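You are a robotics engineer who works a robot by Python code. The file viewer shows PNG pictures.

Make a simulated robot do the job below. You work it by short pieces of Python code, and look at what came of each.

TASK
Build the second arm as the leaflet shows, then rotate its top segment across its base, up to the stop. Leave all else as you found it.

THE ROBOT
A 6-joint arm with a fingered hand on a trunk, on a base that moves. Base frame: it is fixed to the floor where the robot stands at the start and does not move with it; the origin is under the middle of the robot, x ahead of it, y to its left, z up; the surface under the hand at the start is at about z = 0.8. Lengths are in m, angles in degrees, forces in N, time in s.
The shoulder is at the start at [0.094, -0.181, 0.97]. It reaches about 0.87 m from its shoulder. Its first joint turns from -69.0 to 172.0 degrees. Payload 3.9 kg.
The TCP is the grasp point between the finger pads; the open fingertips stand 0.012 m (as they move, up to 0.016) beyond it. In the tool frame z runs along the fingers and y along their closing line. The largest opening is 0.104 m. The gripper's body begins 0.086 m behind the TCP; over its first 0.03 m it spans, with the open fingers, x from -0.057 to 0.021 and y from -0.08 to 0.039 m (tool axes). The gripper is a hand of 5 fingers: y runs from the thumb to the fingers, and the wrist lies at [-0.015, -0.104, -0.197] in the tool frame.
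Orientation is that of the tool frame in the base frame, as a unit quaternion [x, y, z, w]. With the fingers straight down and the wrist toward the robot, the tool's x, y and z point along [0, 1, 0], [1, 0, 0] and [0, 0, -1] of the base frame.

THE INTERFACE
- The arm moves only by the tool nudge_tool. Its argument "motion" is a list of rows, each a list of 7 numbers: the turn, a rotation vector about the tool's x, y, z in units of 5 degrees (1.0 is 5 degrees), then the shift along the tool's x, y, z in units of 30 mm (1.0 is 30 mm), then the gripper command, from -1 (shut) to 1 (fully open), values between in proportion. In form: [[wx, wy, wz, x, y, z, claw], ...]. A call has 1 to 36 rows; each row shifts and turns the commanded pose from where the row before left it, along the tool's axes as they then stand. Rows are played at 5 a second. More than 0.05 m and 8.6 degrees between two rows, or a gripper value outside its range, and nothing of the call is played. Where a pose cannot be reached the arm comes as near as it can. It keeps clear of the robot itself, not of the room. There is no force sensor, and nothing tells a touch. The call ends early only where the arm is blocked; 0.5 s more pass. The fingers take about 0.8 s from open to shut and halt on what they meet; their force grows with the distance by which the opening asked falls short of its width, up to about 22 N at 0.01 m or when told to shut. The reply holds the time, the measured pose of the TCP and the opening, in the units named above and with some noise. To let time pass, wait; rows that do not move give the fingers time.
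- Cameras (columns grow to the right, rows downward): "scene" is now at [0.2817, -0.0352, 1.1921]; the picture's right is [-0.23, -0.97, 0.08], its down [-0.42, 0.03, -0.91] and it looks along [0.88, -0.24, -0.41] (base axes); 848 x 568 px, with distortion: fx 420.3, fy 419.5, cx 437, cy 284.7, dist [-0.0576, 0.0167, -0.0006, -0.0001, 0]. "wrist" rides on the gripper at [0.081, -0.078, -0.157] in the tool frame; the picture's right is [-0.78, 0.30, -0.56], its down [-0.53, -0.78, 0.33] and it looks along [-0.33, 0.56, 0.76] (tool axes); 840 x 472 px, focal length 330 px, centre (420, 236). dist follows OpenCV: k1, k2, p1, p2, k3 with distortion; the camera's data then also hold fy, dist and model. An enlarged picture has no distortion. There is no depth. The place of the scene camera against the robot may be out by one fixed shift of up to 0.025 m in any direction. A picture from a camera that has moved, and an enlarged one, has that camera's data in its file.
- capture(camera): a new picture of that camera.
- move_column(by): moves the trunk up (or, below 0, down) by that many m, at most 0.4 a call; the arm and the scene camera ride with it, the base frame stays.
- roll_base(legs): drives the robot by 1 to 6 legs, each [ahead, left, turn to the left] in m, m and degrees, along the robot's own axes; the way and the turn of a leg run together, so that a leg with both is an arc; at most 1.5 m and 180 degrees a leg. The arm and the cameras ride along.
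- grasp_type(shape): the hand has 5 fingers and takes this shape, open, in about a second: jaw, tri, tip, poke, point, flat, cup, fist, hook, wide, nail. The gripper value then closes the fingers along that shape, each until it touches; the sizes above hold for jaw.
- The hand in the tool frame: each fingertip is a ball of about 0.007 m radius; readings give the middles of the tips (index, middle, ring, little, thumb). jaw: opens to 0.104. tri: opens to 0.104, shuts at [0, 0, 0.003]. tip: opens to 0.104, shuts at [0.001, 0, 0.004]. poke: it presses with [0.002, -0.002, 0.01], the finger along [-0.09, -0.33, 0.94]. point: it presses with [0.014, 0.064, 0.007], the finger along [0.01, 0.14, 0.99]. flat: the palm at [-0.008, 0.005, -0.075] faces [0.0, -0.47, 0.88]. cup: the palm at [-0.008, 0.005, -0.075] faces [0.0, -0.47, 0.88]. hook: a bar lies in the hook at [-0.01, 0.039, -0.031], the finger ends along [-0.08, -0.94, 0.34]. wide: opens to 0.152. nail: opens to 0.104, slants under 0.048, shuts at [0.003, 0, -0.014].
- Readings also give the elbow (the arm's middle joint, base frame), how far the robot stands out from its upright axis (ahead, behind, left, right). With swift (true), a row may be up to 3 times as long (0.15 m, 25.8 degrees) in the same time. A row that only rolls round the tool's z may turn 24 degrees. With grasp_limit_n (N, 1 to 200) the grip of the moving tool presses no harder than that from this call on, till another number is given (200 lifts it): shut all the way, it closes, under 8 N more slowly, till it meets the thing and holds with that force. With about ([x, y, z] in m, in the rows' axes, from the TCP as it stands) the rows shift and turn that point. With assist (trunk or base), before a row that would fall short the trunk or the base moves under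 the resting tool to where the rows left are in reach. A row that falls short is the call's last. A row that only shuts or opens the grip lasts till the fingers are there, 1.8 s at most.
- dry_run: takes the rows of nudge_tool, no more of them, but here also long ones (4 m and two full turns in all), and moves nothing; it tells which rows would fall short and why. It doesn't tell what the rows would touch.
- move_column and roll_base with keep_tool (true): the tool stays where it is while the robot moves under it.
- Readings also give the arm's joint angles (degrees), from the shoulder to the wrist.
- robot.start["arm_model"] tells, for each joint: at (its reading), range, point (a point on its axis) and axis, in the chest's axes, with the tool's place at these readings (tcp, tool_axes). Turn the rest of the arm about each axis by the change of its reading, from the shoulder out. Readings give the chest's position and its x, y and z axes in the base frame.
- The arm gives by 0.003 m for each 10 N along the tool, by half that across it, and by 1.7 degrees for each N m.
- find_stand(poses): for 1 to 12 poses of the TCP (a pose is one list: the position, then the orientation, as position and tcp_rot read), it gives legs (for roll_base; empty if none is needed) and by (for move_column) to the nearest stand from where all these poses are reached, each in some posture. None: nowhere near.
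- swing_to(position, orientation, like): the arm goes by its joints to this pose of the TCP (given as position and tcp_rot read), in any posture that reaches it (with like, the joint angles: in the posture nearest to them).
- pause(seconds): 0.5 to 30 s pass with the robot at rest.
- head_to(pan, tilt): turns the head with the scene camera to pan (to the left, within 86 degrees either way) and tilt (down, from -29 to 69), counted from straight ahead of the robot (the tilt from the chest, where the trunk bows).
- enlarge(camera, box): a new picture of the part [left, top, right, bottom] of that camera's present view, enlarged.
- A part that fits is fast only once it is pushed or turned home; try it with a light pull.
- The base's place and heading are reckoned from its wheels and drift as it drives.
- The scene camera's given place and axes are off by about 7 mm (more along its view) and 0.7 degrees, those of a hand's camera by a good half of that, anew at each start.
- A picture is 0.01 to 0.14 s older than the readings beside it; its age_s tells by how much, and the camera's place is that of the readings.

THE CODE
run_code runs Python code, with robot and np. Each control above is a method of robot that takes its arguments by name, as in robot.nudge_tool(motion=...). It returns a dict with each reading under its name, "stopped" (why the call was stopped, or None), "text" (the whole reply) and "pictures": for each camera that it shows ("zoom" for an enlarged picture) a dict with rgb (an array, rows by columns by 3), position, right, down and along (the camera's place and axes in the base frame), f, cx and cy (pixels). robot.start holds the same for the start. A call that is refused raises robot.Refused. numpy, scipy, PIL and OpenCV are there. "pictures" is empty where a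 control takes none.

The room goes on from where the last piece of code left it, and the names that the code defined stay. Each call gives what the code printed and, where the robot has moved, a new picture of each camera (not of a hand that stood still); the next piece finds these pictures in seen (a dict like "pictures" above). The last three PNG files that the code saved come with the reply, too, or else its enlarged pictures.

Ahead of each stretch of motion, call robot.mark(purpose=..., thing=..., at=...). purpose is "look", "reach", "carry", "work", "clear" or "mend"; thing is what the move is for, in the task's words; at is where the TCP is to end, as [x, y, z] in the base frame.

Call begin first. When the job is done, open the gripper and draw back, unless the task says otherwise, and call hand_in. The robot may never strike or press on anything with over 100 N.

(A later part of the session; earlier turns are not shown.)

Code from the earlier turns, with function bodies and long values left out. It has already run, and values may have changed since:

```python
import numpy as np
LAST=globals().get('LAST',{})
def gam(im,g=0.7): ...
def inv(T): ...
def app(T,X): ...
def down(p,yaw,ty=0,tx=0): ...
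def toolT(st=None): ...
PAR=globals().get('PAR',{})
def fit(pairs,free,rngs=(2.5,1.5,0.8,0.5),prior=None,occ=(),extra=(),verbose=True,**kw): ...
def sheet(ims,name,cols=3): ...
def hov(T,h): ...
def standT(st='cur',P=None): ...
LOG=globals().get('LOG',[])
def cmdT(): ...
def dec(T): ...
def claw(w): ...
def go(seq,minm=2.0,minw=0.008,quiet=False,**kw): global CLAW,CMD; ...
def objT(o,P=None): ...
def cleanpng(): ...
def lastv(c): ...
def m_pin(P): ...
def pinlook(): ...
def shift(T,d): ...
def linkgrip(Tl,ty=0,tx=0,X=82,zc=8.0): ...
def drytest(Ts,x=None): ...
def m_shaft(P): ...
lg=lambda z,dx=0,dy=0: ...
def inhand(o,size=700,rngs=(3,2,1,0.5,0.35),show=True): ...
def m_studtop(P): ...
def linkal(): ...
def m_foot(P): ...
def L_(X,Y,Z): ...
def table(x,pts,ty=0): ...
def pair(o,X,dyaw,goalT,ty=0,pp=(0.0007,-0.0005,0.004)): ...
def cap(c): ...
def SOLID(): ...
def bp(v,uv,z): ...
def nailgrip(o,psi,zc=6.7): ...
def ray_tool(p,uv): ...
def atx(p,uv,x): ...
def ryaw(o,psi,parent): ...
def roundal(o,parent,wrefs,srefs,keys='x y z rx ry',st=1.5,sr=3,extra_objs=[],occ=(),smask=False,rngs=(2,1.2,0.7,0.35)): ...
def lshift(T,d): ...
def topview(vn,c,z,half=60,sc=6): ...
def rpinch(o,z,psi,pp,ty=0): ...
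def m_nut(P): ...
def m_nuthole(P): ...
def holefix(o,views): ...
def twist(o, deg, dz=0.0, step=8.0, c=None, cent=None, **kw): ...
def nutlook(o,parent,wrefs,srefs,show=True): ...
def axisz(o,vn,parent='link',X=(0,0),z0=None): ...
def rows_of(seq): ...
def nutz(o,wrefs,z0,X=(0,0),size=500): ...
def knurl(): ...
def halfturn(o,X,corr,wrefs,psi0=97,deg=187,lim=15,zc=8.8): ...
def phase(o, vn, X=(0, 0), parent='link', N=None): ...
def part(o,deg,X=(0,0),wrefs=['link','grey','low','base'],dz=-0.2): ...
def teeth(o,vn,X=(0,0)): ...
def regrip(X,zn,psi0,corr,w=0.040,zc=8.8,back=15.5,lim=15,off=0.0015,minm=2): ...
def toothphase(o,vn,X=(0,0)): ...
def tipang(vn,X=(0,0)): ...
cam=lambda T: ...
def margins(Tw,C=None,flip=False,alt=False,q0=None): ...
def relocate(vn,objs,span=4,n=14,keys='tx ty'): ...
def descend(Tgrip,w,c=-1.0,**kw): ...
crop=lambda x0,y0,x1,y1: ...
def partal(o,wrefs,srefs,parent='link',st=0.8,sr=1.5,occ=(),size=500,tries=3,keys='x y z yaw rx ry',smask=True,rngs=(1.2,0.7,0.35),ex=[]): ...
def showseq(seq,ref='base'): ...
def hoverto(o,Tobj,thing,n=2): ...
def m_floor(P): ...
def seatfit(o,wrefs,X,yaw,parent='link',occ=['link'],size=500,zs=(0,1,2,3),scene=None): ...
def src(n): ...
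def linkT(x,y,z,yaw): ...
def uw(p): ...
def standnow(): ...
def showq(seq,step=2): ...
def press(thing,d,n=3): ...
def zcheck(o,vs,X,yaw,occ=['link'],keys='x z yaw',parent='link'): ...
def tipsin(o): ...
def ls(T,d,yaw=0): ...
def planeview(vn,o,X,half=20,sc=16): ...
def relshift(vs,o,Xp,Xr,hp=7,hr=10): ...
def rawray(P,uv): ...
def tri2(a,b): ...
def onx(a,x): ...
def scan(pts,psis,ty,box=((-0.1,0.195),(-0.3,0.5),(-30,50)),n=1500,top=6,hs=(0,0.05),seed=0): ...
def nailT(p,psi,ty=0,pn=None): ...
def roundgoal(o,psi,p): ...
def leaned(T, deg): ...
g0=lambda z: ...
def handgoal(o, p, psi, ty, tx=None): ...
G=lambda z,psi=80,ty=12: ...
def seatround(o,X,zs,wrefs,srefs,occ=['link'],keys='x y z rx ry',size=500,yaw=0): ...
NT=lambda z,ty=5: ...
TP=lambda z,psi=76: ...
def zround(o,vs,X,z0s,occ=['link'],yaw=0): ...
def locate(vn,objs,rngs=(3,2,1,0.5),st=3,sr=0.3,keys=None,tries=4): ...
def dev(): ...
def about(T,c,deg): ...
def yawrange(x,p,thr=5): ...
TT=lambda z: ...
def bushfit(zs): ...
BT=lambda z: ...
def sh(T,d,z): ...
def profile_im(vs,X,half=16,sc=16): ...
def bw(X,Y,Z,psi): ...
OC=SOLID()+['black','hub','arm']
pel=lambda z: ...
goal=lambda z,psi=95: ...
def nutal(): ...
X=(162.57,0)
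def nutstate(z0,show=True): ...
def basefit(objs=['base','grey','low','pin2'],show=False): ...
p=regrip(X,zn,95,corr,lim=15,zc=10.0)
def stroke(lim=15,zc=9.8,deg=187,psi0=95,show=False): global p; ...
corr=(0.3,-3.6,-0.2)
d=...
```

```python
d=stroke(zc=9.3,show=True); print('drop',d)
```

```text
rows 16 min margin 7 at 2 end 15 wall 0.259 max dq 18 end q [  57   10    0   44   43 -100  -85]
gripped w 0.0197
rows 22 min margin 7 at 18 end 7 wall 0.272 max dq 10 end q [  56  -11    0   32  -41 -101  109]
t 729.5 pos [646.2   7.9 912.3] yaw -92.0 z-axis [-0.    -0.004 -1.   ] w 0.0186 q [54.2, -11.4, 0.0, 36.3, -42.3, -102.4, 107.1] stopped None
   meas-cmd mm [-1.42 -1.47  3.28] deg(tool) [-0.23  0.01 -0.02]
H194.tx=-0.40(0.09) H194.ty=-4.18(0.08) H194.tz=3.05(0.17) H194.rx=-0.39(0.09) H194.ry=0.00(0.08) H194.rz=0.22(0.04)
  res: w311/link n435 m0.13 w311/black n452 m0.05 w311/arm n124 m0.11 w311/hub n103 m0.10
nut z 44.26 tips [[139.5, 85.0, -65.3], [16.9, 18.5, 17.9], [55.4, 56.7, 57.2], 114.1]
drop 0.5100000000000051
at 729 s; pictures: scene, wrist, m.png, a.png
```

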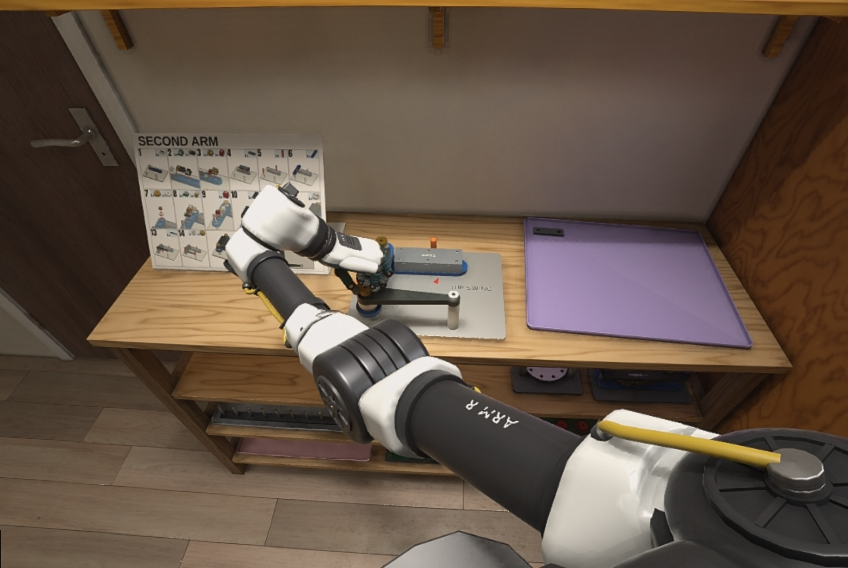

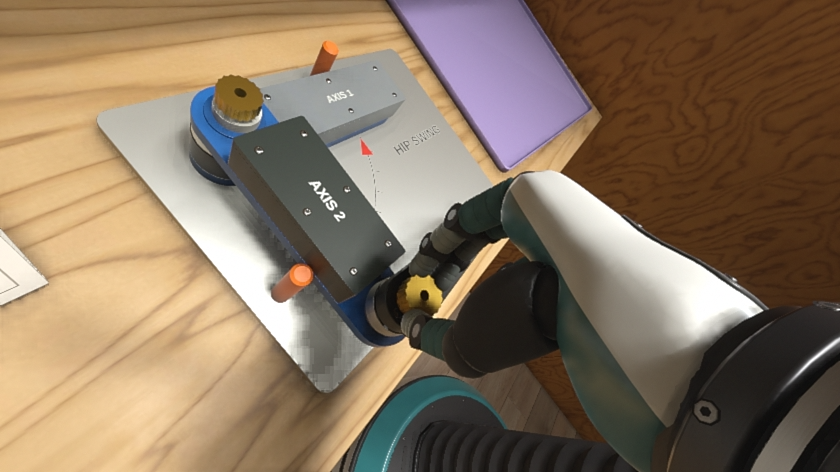

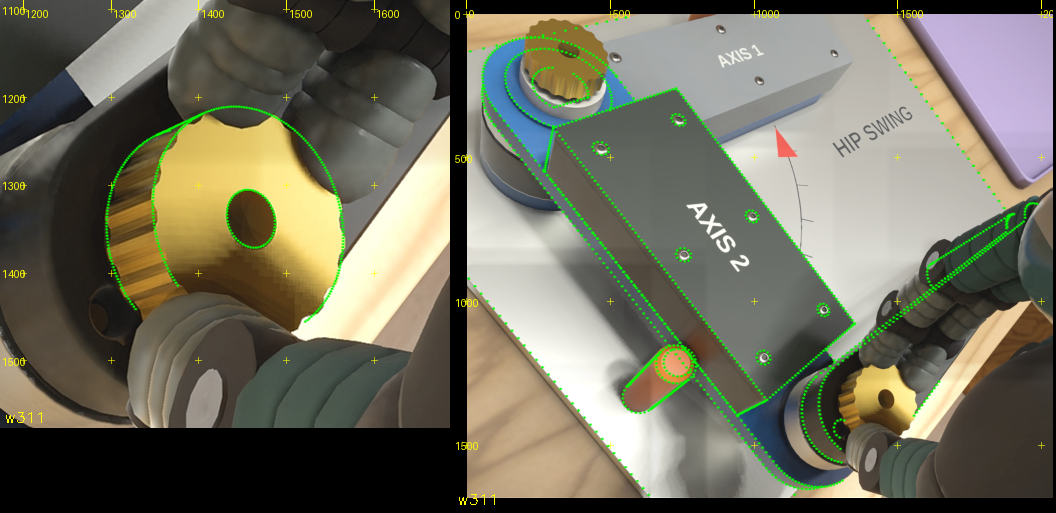

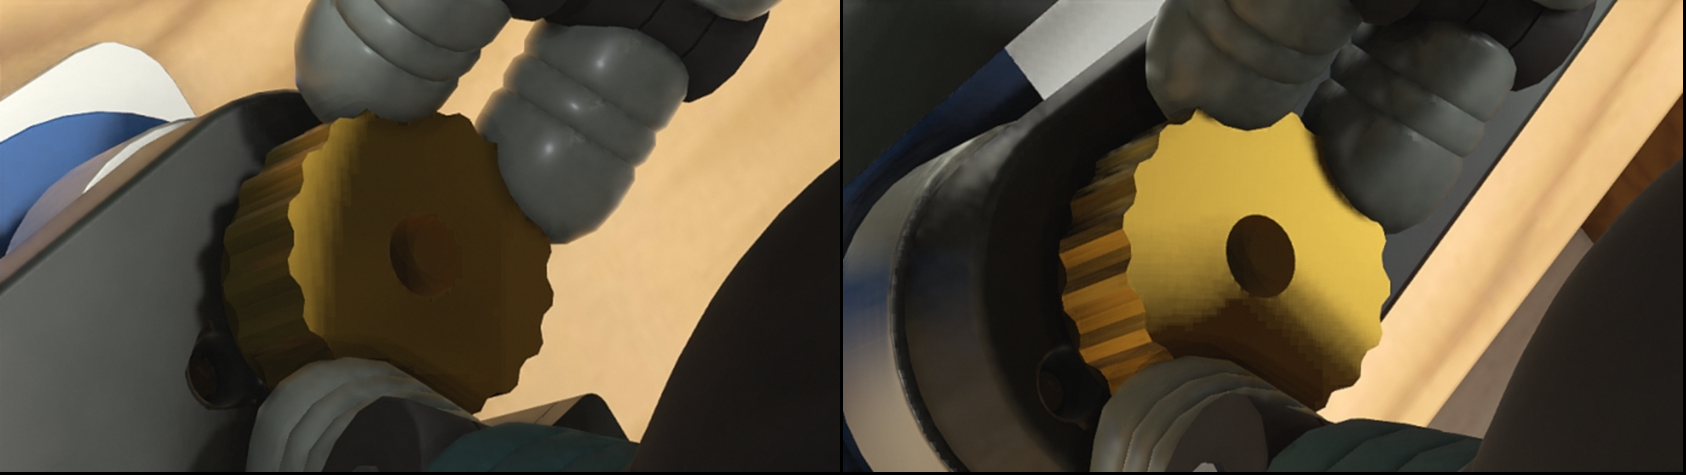

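```python
print({k:round(float(v),2) for k,v in PAR.items() if k.split('.')[0] in ('nut','nutR','nutL','arm','hub','marm','bush','nuthole')})
import inspect
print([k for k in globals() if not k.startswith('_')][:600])
```

```text
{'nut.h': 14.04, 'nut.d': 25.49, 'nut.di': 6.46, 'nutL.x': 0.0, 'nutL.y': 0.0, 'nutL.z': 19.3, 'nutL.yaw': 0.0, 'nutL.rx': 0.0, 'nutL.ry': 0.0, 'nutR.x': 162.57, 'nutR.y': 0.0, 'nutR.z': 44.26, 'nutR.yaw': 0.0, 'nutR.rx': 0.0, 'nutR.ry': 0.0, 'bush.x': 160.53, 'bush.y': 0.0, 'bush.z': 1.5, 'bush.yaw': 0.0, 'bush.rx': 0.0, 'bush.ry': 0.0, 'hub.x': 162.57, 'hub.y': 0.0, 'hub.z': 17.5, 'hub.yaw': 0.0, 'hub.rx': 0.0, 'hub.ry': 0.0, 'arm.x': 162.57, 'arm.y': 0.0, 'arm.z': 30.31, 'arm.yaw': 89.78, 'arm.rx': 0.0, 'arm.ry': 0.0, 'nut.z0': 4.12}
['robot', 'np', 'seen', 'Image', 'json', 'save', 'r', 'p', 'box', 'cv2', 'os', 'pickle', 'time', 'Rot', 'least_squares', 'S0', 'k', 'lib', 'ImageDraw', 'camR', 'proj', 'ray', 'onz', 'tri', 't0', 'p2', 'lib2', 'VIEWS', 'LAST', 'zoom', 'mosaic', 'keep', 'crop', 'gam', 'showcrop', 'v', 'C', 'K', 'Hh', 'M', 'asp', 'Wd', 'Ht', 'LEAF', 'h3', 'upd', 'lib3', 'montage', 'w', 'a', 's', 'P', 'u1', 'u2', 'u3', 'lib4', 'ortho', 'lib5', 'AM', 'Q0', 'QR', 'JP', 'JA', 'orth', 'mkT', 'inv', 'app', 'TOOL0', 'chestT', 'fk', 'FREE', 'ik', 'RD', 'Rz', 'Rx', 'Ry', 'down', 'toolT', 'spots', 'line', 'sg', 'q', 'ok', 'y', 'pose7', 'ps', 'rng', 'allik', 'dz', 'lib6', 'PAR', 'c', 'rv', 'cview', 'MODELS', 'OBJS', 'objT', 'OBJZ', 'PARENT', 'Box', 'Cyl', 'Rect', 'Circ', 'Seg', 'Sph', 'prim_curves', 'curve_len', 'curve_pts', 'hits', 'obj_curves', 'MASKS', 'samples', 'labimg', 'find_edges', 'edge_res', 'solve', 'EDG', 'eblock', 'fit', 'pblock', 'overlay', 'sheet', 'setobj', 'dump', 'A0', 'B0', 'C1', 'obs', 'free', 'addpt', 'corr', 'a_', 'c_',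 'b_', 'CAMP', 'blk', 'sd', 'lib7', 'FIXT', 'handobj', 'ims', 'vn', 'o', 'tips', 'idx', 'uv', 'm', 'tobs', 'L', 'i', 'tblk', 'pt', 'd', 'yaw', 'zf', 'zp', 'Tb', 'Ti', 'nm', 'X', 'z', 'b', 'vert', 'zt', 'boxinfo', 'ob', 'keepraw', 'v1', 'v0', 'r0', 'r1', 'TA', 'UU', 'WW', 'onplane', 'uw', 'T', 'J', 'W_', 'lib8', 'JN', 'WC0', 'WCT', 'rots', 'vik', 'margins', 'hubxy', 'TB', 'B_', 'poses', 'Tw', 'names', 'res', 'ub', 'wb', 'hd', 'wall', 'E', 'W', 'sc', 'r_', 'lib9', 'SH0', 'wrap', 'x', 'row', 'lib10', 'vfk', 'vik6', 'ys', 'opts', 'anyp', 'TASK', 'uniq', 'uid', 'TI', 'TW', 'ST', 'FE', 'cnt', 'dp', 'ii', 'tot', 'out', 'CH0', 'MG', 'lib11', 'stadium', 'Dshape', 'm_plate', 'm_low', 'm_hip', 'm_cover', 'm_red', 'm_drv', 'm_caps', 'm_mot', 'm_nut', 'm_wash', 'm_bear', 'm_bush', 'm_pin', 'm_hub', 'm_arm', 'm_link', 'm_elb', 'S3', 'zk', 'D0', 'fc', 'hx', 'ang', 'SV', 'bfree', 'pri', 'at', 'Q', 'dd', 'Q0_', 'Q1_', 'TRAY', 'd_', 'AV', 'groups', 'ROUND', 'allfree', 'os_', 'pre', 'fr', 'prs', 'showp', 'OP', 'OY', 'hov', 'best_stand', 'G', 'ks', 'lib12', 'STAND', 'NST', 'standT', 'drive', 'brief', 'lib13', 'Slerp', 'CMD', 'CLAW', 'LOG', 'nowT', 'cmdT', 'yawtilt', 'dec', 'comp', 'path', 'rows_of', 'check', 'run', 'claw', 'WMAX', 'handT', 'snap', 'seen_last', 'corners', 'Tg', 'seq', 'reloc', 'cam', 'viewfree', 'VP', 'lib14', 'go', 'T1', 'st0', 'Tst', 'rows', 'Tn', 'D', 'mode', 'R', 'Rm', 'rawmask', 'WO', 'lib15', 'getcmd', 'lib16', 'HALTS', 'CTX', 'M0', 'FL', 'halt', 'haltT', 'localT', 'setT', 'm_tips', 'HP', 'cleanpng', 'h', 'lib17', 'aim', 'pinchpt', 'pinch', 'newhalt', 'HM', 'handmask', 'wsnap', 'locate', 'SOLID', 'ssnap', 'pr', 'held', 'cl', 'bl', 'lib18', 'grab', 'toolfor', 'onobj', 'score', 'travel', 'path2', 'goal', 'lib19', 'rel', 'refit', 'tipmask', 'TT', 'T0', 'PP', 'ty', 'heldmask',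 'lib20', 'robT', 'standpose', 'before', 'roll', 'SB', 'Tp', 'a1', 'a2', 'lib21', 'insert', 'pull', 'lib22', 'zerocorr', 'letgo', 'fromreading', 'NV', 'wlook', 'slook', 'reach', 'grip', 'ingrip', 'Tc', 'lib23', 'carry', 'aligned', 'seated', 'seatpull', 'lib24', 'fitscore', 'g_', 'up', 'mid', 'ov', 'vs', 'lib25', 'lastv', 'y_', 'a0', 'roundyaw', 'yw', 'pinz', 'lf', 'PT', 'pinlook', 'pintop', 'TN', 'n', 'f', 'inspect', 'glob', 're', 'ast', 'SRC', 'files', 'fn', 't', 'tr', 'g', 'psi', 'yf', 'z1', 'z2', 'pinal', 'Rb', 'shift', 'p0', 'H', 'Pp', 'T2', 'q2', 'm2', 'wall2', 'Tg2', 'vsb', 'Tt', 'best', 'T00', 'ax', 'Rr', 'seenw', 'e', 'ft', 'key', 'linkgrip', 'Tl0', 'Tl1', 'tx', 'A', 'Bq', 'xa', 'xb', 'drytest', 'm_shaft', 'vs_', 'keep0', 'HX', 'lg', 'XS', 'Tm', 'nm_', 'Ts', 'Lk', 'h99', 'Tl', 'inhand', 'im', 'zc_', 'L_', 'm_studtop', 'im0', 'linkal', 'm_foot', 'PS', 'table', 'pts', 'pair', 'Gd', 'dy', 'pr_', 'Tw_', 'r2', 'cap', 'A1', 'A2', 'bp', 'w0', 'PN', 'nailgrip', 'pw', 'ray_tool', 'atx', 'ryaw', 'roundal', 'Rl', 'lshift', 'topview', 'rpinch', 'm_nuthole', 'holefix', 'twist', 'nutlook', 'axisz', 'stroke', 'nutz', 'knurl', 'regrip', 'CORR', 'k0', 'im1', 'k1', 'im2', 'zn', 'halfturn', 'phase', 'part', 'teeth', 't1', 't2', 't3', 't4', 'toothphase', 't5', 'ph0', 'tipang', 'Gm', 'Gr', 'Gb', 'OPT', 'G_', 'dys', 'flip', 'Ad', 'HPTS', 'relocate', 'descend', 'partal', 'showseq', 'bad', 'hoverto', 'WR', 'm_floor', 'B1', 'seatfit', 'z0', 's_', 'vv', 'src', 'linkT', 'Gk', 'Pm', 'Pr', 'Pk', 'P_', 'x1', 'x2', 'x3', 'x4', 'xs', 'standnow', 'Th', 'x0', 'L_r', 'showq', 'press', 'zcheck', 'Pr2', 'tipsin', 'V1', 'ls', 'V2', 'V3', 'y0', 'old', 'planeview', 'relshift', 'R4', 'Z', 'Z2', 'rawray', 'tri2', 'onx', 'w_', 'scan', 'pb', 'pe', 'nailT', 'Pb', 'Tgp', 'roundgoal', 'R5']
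at 729 s; pictures: none, as the robot has not moved
```

```python
cleanpng()
a=robot.enlarge(camera='scene',box=[340,265,410,325])['pictures']['zoom']['rgb']
b=robot.enlarge(camera='wrist',box=[350,235,490,355])['pictures']['zoom']['rgb']
sheet([a,b],'a.png',cols=2)
```

```text
at 729 s; pictures: a.png
```

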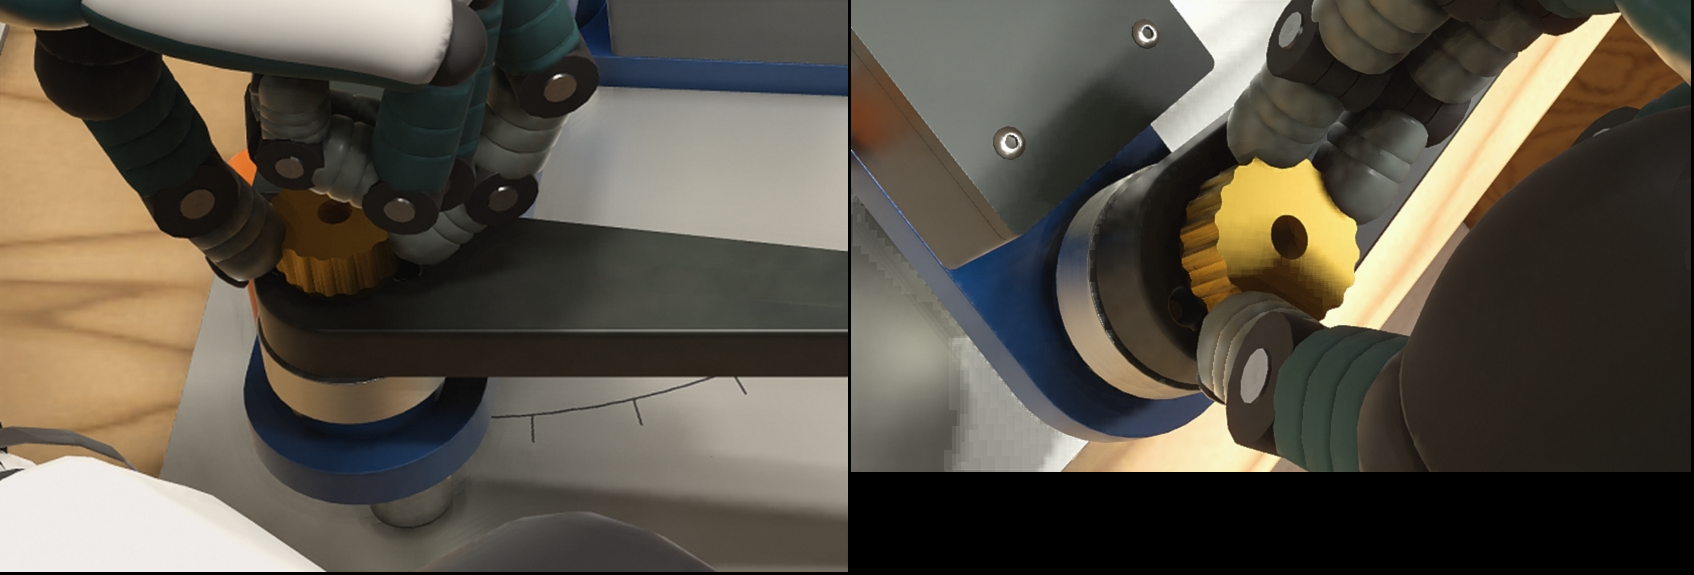

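```python
def armfit(vn):
    a0=PAR['arm.yaw']; fit([(vn,'arm')],['arm.yaw'],rngs=(2,1,0.5),occ=OC+['nutR'],verbose=False); a=PAR['arm.yaw']; PAR['arm.yaw']=a0; return round(a,2)
def step(deg,dz=None,show=True):
    zn=PAR['nutR.z']; k0=knurl(); twist(None,-deg,dz=-deg/360 if dz is None else dz,step=8.5,cent=p); k1=knurl()
    z=nutstate(zn-deg/400,show=show); print('drop',round(zn-z,2),'expected',round(deg/360,2),'arm yaw',armfit(lastv('w'))); sheet([k0,k1],'a.png',cols=2)
zn=PAR['nutR.z']; robot.mark(purpose='work',thing='elbow nut',at=[float(x) for x in pel(zn+11)])
p=regrip(X,zn,95,corr,lim=15,zc=11.0)
step(130)
```

```text
rows 16 min margin 7 at 2 end 15 wall 0.259 max dq 18 end q [  57   10    0   44   43 -100  -85]
gripped w 0.0182
rows 16 min margin 8 at 15 end 8 wall 0.271 max dq 9 end q [ 34 -10   0  73 -36 -81  46]
t 738.8 pos [645.5   5.  918.4] yaw -34.9 z-axis [ 0.006  0.001 -1.   ] w 0.0151 q [34.2, -10.4, 0.0, 75.6, -36.0, -82.6, 44.9] stopped None
   meas-cmd mm [-0.81 -3.74  7.95] deg(tool) [-0.26  0.25 -0.05]
H195.tx=0.75(0.06) H195.ty=-4.93(0.09) H195.tz=7.45(0.18) H195.rx=-0.17(0.07) H195.ry=-0.32(0.06) H195.rz=0.03(0.03)
  res: w312/link n400 m0.13 w312/black n414 m0.07 w312/arm n175 m0.14 w312/hub n132 m0.12
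nut z 44.04 tips [[-154.1, 136.9, -0.9], [13.7, 17.2, 10.8], [62.5, 62.1, 64.9], 170.9]
drop 0.22 expected 0.36 arm yaw 89.76
at 739 s; pictures: scene, wrist, m.png, a.png
```

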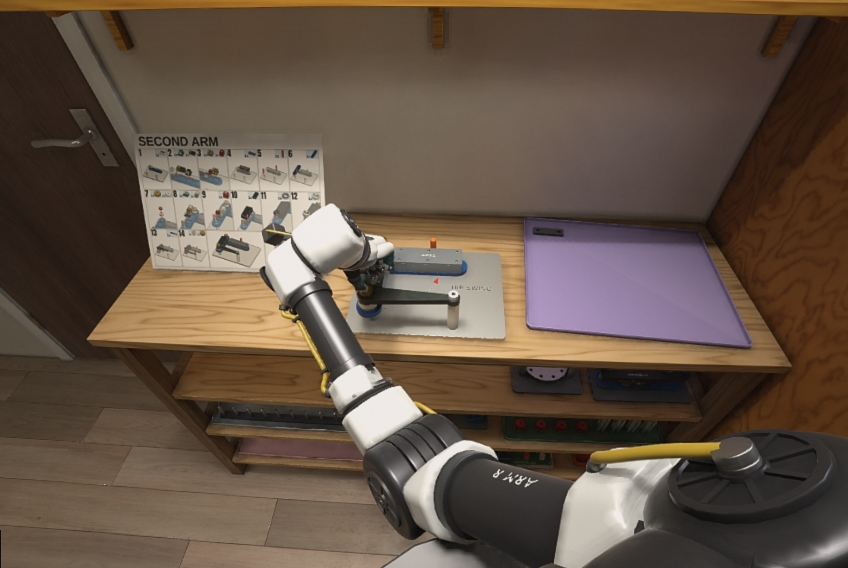

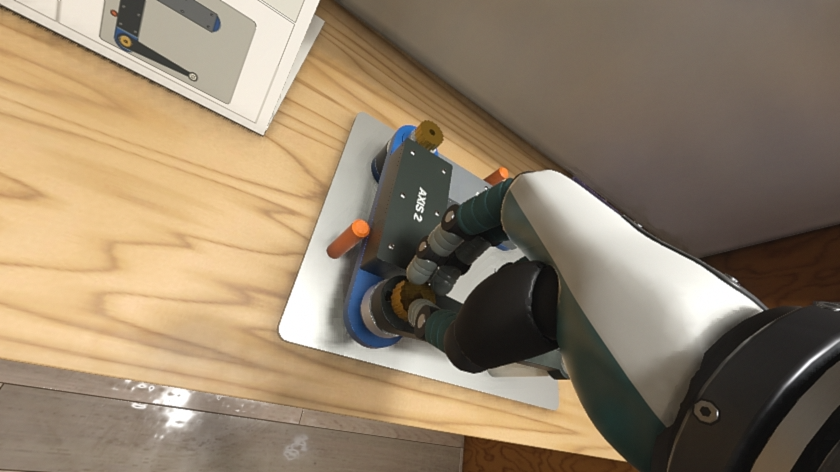

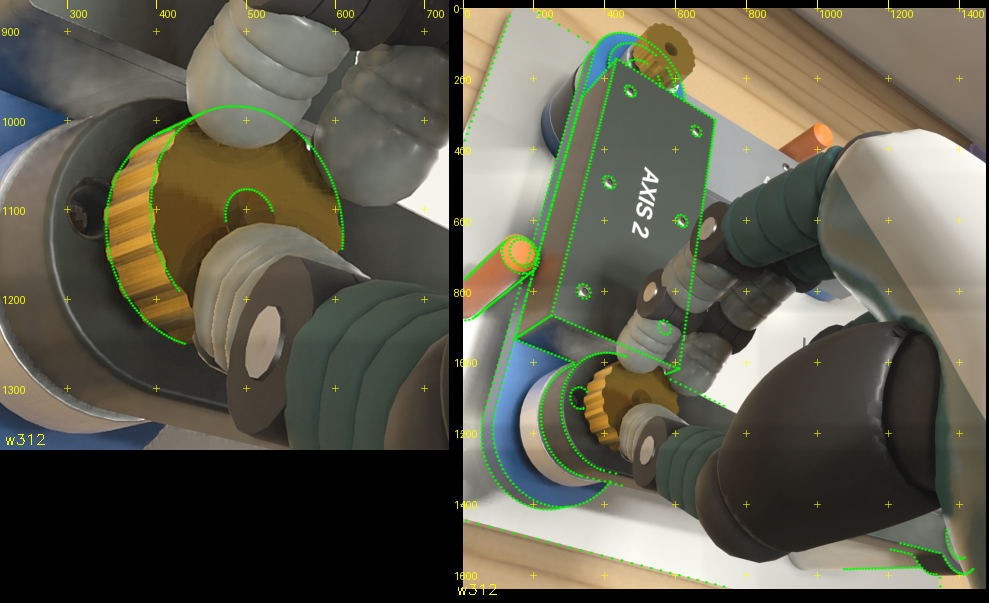

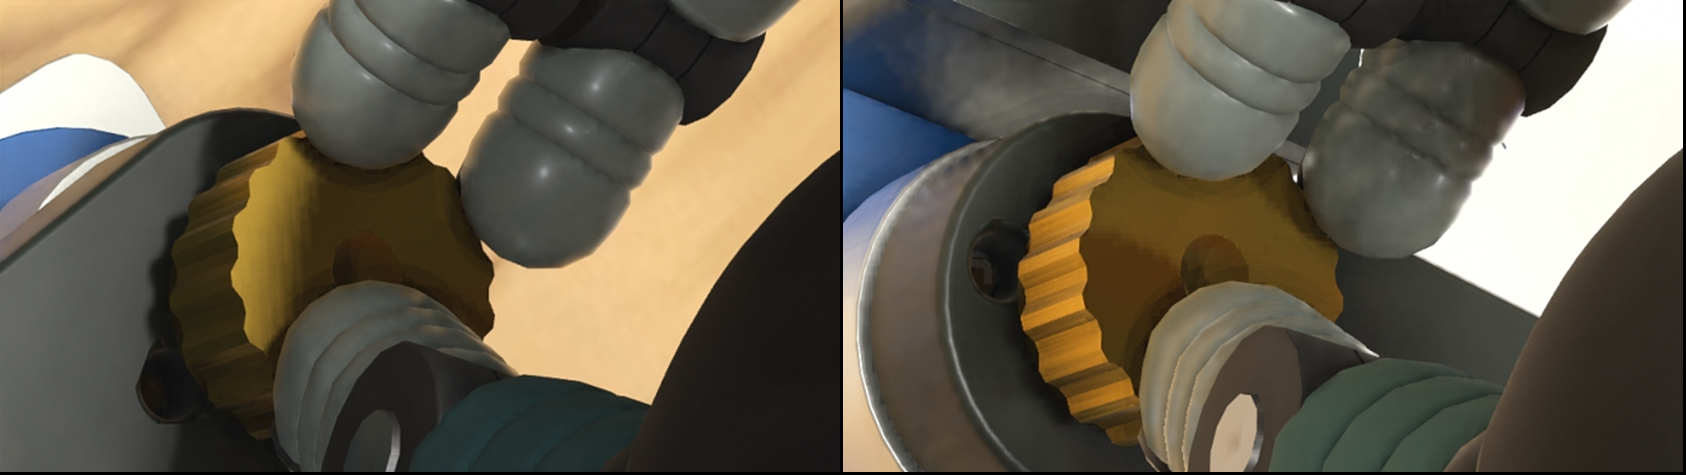

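```python
for c,l,t in LOG[-19:]:
    Tc=standT()@c; Tn=standT()@toolT(l); Lk=inv(objT('link'))
    ft=np.array(l['fingertips'])[[0,1,4]]*1e3
    print('t',l['t'],'psi %.0f'%dec(Tc)[3],'cmd z %.1f'%(app(Lk,Tc[:3,3])[2]*1e3),'dev',((Tn[:3,3]-Tc[:3,3])*1e3).round(1),'w',l['width'],'tips',ft.round(1).tolist(),'chest z',l['chest position'][2])
```

```text
t 659.2 psi 95 cmd z 72.0 dev [ 0.5 -1.6  0.9] w 0.0164 tips [[8.4, 12.3, 4.5], [-9.0, 14.5, 3.9], [0.5, -17.4, 2.8]] chest z 1.2765
t 659.9 psi 95 cmd z 70.4 dev [-1.7 -1.1  0. ] w 0.0164 tips [[8.4, 12.3, 4.5], [-9.0, 14.5, 3.9], [0.5, -17.4, 2.8]] chest z 1.2765
t 660.4 psi 95 cmd z 69.2 dev [-1.6 -0.6  0.5] w 0.0164 tips [[8.4, 12.3, 4.5], [-9.0, 14.5, 3.9], [0.5, -17.4, 2.8]] chest z 1.2765
t 661.7 psi 95 cmd z 63.0 dev [ 0.4 -0.8  1.7] w 0.0163 tips [[8.4, 12.3, 4.5], [-9.0, 14.5, 3.9], [0.5, -17.4, 2.8]] chest z 1.2755
t 666.5 psi -92 cmd z 62.3 dev [-0.6 -2.3  2.1] w 0.0163 tips [[8.4, 12.3, 4.5], [-8.6, 15.2, 2.7], [-0.6, -20.0, 2.8]] chest z 1.2763
t 671.8 psi 95 cmd z 61.2 dev [ 0.7 -1.1 -0.2] w 0.0196 tips [[9.2, 17.6, 3.6], [-9.1, 15.8, 3.9], [-0.3, -16.9, 2.9]] chest z 1.2763
t 676.7 psi -92 cmd z 60.6 dev [-2.4 -1.4  1.6] w 0.0179 tips [[7.4, 15.6, 3.8], [-9.0, 15.1, 4.2], [-0.3, -16.9, 2.9]] chest z 1.2757
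t 682.1 psi 95 cmd z 60.5 dev [ 0.5 -0.4  0.1] w 0.0189 tips [[9.0, 16.4, 4.4], [-9.1, 13.6, 4.6], [0.4, -17.8, 3.7]] chest z 1.2761
t 687.1 psi -92 cmd z 59.9 dev [-1.4 -1.6  2.3] w 0.018 tips [[9.0, 16.4, 4.4], [-7.4, 14.2, 4.7], [0.9, -16.7, 3.3]] chest z 1.2754
t 693.0 psi 95 cmd z 60.0 dev [-0.1 -0.3  0.8] w 0.0193 tips [[9.3, 13.8, 4.3], [-9.7, 11.3, 2.8], [-0.7, -20.2, 2.3]] chest z 1.2761
t 697.9 psi -92 cmd z 59.4 dev [-1.5 -4.1  2.1] w 0.0171 tips [[9.3, 13.8, 4.3], [-8.1, 13.1, 3.8], [-0.6, -19.7, 1.8]] chest z 1.2761
t 703.4 psi 95 cmd z 57.9 dev [ 1.2 -0.8  1.8] w 0.0183 tips [[9.0, 16.4, 4.3], [-8.8, 15.5, 3.6], [0.7, -16.9, 2.4]] chest z 1.2768
t 708.3 psi -92 cmd z 57.3 dev [-0.3 -1.6  2.2] w 0.0184 tips [[9.0, 16.4, 4.3], [-9.4, 16.1, 4.4], [-1.2, -16.0, 2.0]] chest z 1.2753
t 713.9 psi 95 cmd z 57.6 dev [-0.6 -1.2  3.1] w 0.0176 tips [[9.0, 16.4, 4.3], [-9.0, 16.0, 3.6], [1.0, -17.1, 2.7]] chest z 1.2762
t 718.8 psi -92 cmd z 57.0 dev [-0.6 -2.5  3.5] w 0.0173 tips [[7.1, 15.5, 4.0], [-8.2, 15.6, 4.0], [-0.4, -16.9, 3.8]] chest z 1.2756
t 724.6 psi 95 cmd z 57.8 dev [-0.4 -1.4  3.7] w 0.0197 tips [[8.4, 15.5, 3.8], [-9.6, 16.2, 3.7], [0.7, -17.3, 1.8]] chest z 1.2768
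t 729.5 psi -92 cmd z 57.2 dev [-1.4 -1.5  3.3] w 0.0186 tips [[7.9, 16.1, 4.9], [-8.3, 17.0, 3.6], [0.5, -17.0, 2.9]] chest z 1.2768
t 735.1 psi 95 cmd z 59.0 dev [-0.7 -1.6  8.1] w 0.0182 tips [[8.7, 11.6, 3.6], [-10.9, 13.3, 2.3], [1.1, -10.8, 1.2]] chest z 1.2756
t 738.8 psi -35 cmd z 58.6 dev [-0.8 -3.7  8. ] w 0.0151 tips [[8.7, 11.6, 3.6], [-8.8, 14.6, 4.0], [-0.7, -10.3, 1.1]] chest z 1.2756
at 739 s; pictures: none, as the robot has not moved
```

```python
for c,l,t in LOG:
    if l.get('shape')=='tri' and l['t']<659:
        Tc=c; Tn=toolT(l)
        ft=np.array(l['fingertips'])[[0,1,4]]*1e3
        print('t',l['t'],'dev',((Tn[:3,3]-Tc[:3,3])*1e3).round(1),'cmdz %.1f'%(Tc[2,3]*1e3),'w',l['width'],'tips',ft.round(1).tolist())
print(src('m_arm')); print({k:round(float(v),2) for k,v in PAR.items() if k.startswith(('ar.','armm','a.','nut','hub','arm'))})
```

```text
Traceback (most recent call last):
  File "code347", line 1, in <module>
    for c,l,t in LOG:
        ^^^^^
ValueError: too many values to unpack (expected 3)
at 739 s; pictures: none, as the robot has not moved
```

```python
for e in LOG:
    if len(e)!=3: continue
    c,l,t=e
    if isinstance(l,dict) and l.get('shape')=='tri' and l['t']<659:
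        Tc=c; Tn=toolT(l)
        ft=np.array(l['fingertips'])[[0,1,4]]*1e3
        print('t',l['t'],'dev',((Tn[:3,3]-Tc[:3,3])*1e3).round(1),'cmdz %.1f'%(Tc[2,3]*1e3),'w',l['width'],'tips',ft.round(1).tolist())
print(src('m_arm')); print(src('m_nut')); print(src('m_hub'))
```

```text
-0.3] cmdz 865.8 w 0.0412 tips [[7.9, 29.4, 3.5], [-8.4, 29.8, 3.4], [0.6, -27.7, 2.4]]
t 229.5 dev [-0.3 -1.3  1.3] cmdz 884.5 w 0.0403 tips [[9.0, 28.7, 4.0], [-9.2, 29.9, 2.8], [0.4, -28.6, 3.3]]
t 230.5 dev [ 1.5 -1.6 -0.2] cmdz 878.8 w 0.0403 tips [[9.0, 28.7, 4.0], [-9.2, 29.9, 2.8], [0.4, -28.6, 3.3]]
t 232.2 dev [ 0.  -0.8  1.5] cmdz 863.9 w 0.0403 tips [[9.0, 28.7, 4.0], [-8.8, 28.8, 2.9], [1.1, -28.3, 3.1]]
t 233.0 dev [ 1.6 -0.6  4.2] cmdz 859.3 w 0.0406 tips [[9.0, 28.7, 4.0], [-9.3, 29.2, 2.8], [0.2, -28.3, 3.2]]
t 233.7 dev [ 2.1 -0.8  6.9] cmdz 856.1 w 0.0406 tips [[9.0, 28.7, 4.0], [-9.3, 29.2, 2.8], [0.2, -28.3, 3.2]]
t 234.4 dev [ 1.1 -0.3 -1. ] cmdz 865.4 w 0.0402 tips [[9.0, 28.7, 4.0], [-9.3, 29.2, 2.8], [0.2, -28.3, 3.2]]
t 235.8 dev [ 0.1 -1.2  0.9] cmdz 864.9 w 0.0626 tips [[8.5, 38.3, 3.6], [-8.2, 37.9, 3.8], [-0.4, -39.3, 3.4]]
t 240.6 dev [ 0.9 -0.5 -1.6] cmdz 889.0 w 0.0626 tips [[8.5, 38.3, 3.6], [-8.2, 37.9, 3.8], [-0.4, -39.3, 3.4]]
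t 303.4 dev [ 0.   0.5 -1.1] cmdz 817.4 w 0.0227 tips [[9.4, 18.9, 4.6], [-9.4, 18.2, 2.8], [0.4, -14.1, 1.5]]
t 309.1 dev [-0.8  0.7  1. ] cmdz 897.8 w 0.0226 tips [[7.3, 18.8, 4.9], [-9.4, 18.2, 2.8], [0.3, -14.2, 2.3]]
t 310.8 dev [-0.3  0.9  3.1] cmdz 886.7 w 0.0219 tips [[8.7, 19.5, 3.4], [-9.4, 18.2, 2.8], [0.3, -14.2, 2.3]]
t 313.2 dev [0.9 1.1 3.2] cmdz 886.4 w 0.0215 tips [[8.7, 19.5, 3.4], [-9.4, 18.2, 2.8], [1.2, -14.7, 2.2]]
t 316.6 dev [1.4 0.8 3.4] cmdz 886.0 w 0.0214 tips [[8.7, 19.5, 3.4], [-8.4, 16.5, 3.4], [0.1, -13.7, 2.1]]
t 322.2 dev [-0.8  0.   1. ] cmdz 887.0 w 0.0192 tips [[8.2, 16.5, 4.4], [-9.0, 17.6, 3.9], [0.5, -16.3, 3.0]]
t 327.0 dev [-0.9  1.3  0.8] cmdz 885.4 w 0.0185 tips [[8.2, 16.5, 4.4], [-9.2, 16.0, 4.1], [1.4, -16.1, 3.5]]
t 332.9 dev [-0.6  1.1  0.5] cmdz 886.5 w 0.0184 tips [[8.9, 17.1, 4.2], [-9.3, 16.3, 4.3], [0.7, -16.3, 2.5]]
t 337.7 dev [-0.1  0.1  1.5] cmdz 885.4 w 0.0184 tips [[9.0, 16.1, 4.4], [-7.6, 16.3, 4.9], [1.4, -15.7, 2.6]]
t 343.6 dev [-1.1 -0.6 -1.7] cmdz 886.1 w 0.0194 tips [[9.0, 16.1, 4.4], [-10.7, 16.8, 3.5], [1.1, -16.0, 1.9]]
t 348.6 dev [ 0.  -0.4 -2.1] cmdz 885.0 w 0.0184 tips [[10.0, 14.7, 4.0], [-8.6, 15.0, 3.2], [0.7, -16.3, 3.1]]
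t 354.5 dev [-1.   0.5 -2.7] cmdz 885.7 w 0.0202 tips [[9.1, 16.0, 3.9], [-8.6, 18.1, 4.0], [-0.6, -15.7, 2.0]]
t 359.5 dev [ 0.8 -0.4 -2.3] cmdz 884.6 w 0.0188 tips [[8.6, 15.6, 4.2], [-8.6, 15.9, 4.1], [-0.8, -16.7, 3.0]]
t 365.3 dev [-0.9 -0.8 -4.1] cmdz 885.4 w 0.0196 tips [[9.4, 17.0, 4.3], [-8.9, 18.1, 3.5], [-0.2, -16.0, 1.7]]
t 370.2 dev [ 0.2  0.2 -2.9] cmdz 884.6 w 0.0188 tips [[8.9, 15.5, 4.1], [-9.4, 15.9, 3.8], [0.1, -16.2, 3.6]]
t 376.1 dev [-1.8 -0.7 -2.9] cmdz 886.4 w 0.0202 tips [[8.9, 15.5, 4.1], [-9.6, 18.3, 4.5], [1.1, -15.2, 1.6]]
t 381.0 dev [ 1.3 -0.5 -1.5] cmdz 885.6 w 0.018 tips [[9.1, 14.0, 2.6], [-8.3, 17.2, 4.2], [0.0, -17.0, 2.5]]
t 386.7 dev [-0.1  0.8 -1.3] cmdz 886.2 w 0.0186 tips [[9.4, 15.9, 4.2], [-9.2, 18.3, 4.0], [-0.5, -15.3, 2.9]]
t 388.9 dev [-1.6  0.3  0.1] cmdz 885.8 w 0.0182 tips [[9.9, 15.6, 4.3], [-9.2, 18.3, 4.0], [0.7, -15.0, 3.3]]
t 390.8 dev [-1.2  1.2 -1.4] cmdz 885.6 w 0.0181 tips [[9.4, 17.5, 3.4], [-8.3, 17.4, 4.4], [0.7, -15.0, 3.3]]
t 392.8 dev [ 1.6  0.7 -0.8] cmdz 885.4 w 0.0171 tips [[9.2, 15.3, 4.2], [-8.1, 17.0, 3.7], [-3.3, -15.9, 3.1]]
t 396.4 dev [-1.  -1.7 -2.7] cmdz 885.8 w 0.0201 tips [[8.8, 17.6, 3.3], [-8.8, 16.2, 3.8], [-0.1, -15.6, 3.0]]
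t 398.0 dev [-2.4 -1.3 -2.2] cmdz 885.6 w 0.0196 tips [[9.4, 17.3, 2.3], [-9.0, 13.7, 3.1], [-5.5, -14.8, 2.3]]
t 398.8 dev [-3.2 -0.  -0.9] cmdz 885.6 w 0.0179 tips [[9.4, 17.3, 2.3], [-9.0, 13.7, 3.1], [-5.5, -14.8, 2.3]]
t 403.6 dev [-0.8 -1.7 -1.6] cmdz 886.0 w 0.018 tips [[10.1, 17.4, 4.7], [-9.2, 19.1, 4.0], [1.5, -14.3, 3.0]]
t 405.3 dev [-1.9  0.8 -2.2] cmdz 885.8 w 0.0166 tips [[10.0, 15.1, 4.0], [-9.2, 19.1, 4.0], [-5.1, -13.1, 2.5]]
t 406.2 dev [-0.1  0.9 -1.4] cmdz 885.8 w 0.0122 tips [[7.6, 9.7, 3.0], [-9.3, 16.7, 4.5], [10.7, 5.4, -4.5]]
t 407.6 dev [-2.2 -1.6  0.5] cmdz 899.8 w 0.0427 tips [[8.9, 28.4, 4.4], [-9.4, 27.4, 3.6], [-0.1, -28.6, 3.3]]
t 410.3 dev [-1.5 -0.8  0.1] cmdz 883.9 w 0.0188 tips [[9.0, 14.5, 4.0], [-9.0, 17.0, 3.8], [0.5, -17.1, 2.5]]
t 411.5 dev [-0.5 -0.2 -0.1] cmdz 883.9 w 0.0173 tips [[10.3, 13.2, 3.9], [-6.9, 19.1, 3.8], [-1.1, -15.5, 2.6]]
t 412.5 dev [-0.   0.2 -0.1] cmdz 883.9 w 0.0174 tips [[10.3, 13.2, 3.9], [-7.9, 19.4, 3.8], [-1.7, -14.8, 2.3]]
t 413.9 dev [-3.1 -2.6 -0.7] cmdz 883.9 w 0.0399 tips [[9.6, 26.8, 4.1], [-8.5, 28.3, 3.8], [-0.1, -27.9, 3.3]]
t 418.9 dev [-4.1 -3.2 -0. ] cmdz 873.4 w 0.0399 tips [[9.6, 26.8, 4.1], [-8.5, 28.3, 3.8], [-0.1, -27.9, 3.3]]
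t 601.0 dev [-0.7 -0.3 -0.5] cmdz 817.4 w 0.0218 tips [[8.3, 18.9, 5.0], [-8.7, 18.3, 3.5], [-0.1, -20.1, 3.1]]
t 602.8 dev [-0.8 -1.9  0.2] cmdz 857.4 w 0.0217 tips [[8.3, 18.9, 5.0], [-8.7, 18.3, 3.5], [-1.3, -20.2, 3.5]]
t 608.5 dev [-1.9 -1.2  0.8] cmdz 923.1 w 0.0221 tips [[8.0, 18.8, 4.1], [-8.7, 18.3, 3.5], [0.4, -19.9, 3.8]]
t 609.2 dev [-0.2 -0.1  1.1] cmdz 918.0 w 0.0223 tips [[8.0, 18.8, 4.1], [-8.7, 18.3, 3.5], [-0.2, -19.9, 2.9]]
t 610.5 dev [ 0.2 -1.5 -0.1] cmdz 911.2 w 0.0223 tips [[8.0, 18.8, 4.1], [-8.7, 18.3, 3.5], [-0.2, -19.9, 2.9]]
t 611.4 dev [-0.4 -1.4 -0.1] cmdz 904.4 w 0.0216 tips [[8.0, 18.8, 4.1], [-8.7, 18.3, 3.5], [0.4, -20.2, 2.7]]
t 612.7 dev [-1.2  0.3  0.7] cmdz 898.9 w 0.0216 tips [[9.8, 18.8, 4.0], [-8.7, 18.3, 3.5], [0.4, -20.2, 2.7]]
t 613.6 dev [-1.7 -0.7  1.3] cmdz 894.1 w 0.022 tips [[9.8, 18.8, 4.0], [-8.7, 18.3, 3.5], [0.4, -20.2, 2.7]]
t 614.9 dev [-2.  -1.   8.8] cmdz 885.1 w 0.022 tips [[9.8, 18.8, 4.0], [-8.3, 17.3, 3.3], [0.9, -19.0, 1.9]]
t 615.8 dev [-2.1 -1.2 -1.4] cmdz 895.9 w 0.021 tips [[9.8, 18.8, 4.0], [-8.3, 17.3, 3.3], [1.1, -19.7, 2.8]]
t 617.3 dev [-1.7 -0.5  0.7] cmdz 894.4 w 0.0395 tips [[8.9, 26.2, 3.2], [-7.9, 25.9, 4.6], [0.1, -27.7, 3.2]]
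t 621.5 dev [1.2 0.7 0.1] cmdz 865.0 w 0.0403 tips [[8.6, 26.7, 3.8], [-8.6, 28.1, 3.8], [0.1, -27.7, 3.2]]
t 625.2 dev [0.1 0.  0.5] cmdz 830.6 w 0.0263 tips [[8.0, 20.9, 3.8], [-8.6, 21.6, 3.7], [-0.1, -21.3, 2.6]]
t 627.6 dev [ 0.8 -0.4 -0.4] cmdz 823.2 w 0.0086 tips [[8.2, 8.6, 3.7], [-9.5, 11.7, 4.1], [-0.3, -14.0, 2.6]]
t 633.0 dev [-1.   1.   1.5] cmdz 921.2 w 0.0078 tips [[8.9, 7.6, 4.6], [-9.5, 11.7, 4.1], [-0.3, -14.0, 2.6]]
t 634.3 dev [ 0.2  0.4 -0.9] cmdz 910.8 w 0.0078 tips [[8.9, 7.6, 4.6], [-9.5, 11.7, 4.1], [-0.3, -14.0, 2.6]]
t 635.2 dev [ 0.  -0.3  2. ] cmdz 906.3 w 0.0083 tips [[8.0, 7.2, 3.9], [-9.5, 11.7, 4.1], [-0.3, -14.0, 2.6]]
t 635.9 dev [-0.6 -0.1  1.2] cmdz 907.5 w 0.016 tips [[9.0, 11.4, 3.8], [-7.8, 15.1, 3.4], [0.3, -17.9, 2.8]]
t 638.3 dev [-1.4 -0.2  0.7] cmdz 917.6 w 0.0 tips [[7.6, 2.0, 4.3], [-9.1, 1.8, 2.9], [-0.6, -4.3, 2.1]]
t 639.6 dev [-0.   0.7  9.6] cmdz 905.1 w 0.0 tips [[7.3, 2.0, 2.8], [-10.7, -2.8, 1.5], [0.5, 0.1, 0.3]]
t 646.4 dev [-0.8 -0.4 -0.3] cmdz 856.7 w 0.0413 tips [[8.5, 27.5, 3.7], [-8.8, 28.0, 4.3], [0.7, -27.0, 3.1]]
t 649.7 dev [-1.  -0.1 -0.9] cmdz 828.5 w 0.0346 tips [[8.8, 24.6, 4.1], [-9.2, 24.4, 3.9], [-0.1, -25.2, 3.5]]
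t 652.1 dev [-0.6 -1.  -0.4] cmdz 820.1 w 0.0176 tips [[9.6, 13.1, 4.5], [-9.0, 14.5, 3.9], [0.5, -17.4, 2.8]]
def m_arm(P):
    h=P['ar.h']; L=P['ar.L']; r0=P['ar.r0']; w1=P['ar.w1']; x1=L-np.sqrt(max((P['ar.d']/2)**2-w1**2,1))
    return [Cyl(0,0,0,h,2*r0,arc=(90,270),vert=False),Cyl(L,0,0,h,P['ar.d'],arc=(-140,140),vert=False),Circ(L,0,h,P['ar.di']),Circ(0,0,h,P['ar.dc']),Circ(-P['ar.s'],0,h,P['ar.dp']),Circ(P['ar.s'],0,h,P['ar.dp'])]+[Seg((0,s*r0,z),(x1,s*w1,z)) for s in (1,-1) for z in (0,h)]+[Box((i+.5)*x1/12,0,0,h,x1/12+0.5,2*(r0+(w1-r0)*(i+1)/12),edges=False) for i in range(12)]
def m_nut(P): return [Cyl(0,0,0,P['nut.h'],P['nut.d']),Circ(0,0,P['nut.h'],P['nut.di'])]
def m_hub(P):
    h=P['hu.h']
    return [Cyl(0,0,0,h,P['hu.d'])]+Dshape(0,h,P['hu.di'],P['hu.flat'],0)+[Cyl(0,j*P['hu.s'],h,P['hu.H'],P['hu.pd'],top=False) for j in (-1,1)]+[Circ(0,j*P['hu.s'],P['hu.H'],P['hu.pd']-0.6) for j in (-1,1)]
at 739 s; pictures: none, as the robot has not moved
```

```python
print({k:round(float(v),2) for k,v in PAR.items() if k.startswith(('ar.','hu.','floor','tray'))})
corr=(0.5,-3.3,-0.5)
def pc(ztcp,corr_=None): return L_(X[0],X[1],ztcp)-np.array(corr if corr_ is None else corr_)*1e-3
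def at_(ztcp,psi,off=0.0015):
    T=down(pc(ztcp),psi); T[:3,3]-=T[:3,1]*off; return T
robot.mark(purpose='mend',thing='elbow nut',at=[float(x) for x in pc(56.5)])
Tup=hov(cmdT(),0.0075)
seq=[(Tup,-1.0),(Tup,claw(0.038))]+[(at_(66-(66-60)*i/6,-35+(60+35)*i/6),claw(0.038)) for i in range(1,7)]+[(at_(56.5,60),claw(0.038))]
go(seq,grasp_limit_n=22)
z=nutstate(44.0); print(LAST['fingertips'])
```

```text
{'hu.h': 11.74, 'hu.d': 37.59, 'hu.di': 14.47, 'hu.flat': 4.7, 'hu.s': 11.94, 'hu.H': 19.94, 'hu.pd': 4.93, 'ar.h': 13.01, 'ar.L': 160.53, 'ar.r0': 17.72, 'ar.w1': 7.21, 'ar.d': 24.48, 'ar.di': 13.54, 'ar.dc': 7.36, 'ar.dp': 6.31, 'ar.s': 11.97, 'floor.x': 0.0, 'floor.y': 0.0, 'floor.z': 0.0, 'floor.yaw': 0.0, 'floor.rx': 0.0, 'floor.ry': 0.0}
rows 9 min margin 8 at 1 end 26 wall 0.314 max dq 17 end q [ 40  10   0  74  37 -89 -47]
t 742.3 pos [646.6   5.3 914. ] yaw 60.3 z-axis [ 0.002  0.006 -1.   ] w 0.037 q [39.3, 10.2, 0.0, 76.5, 37.5, -90.2, -46.3] stopped None
   meas-cmd mm [ 0.01 -0.97  5.15] deg(tool) [-0.33  0.09 -0.27]
H196.tx=0.84(0.12) H196.ty=-3.50(0.11) H196.tz=3.08(0.23) H196.rx=0.17(0.11) H196.ry=-0.31(0.08) H196.rz=0.20(0.04)
  res: w313/link n260 m0.09 w313/black n177 m0.07 w313/arm n148 m0.19 w313/hub n96 m0.11
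nut z 43.82 tips [[-74.2, -117.5, 86.9], [26.1, 26.2, 29.0], [56.4, 56.8, 56.7], -93.9]
[[0.0092, 0.0261, 0.0038], [-0.0101, 0.0255, 0.0034], [-0.0256, -0.0068, -0.0556], [-0.036, -0.0086, -0.0622], [0.0, -0.0275, 0.0032]]
at 742 s; pictures: scene, wrist, m.png
```

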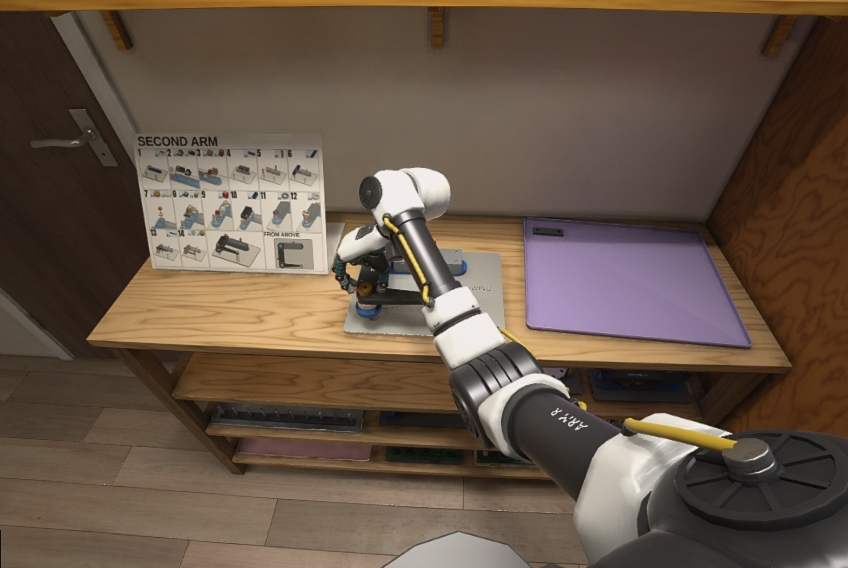

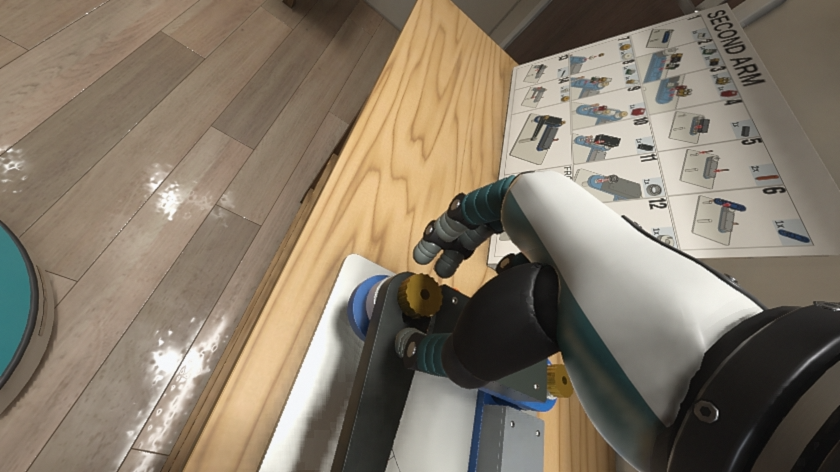

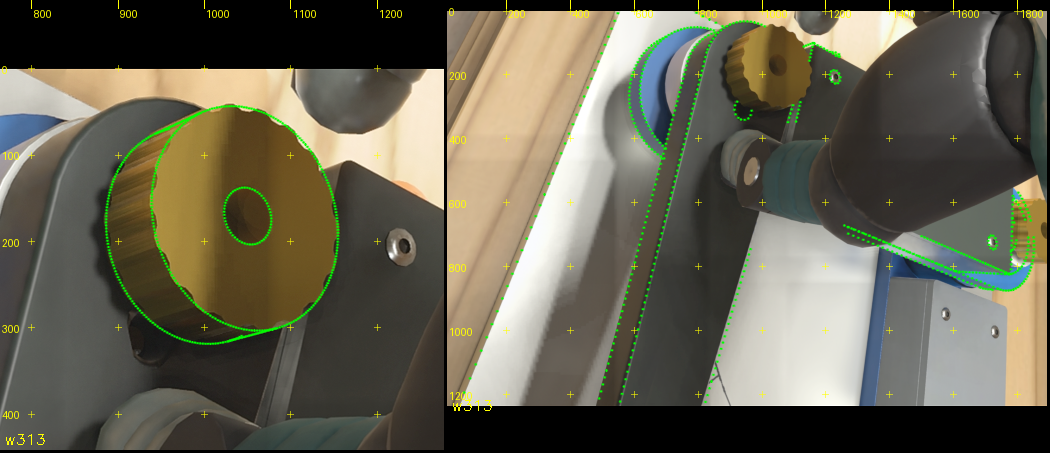

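```python
cleanpng()
a=robot.enlarge(camera='scene',box=[320,235,440,325])['pictures']['zoom']['rgb']
b=robot.enlarge(camera='wrist',box=[350,260,490,380])['pictures']['zoom']['rgb']
sheet([gam(a,0.7) if 'gam' in globals() else a,gam(b,0.6)],'a.png',cols=2); print(LOG[-1][2])
```

```text
t: 742.3
position: [0.6481, -0.008, 0.914]
tcp_rot: [0.261, 0.965, 0.003, 0.0]
width: 0.037
shape: tri
fingertips: [[0.0092, 0.0261, 0.0038], [-0.0101, 0.0255, 0.0034], [-0.0256, -0.0068, -0.0556], [-0.036, -0.0086, -0.0622], [0.0, -0.0275, 0.0032]]
joint angles: [39.3, 10.2, 0.0, 76.5, 37.5, -90.2, -46.3]
elbow: [0.3011, -0.083, 1.0405]
joints allow a turn about the tool's z of: [160.0, -40.0]
trunk travel left (down, up): [-0.379, 0.078]
robot x, y, heading: [0.0264, 0.1125, 9.5]
stands out: [0.656, 0.32, 0.284, 0.362]
chest position: [0.0011, 0.1073, 1.2754]
chest axes: [[0.986, 0.1654, -0.0191], [-0.1654, 0.9862, 0.0025], [0.0192, 0.0007, 0.9998]]
head pan, tilt: [-32.1, 46.0]
at 742 s; pictures: a.png
```

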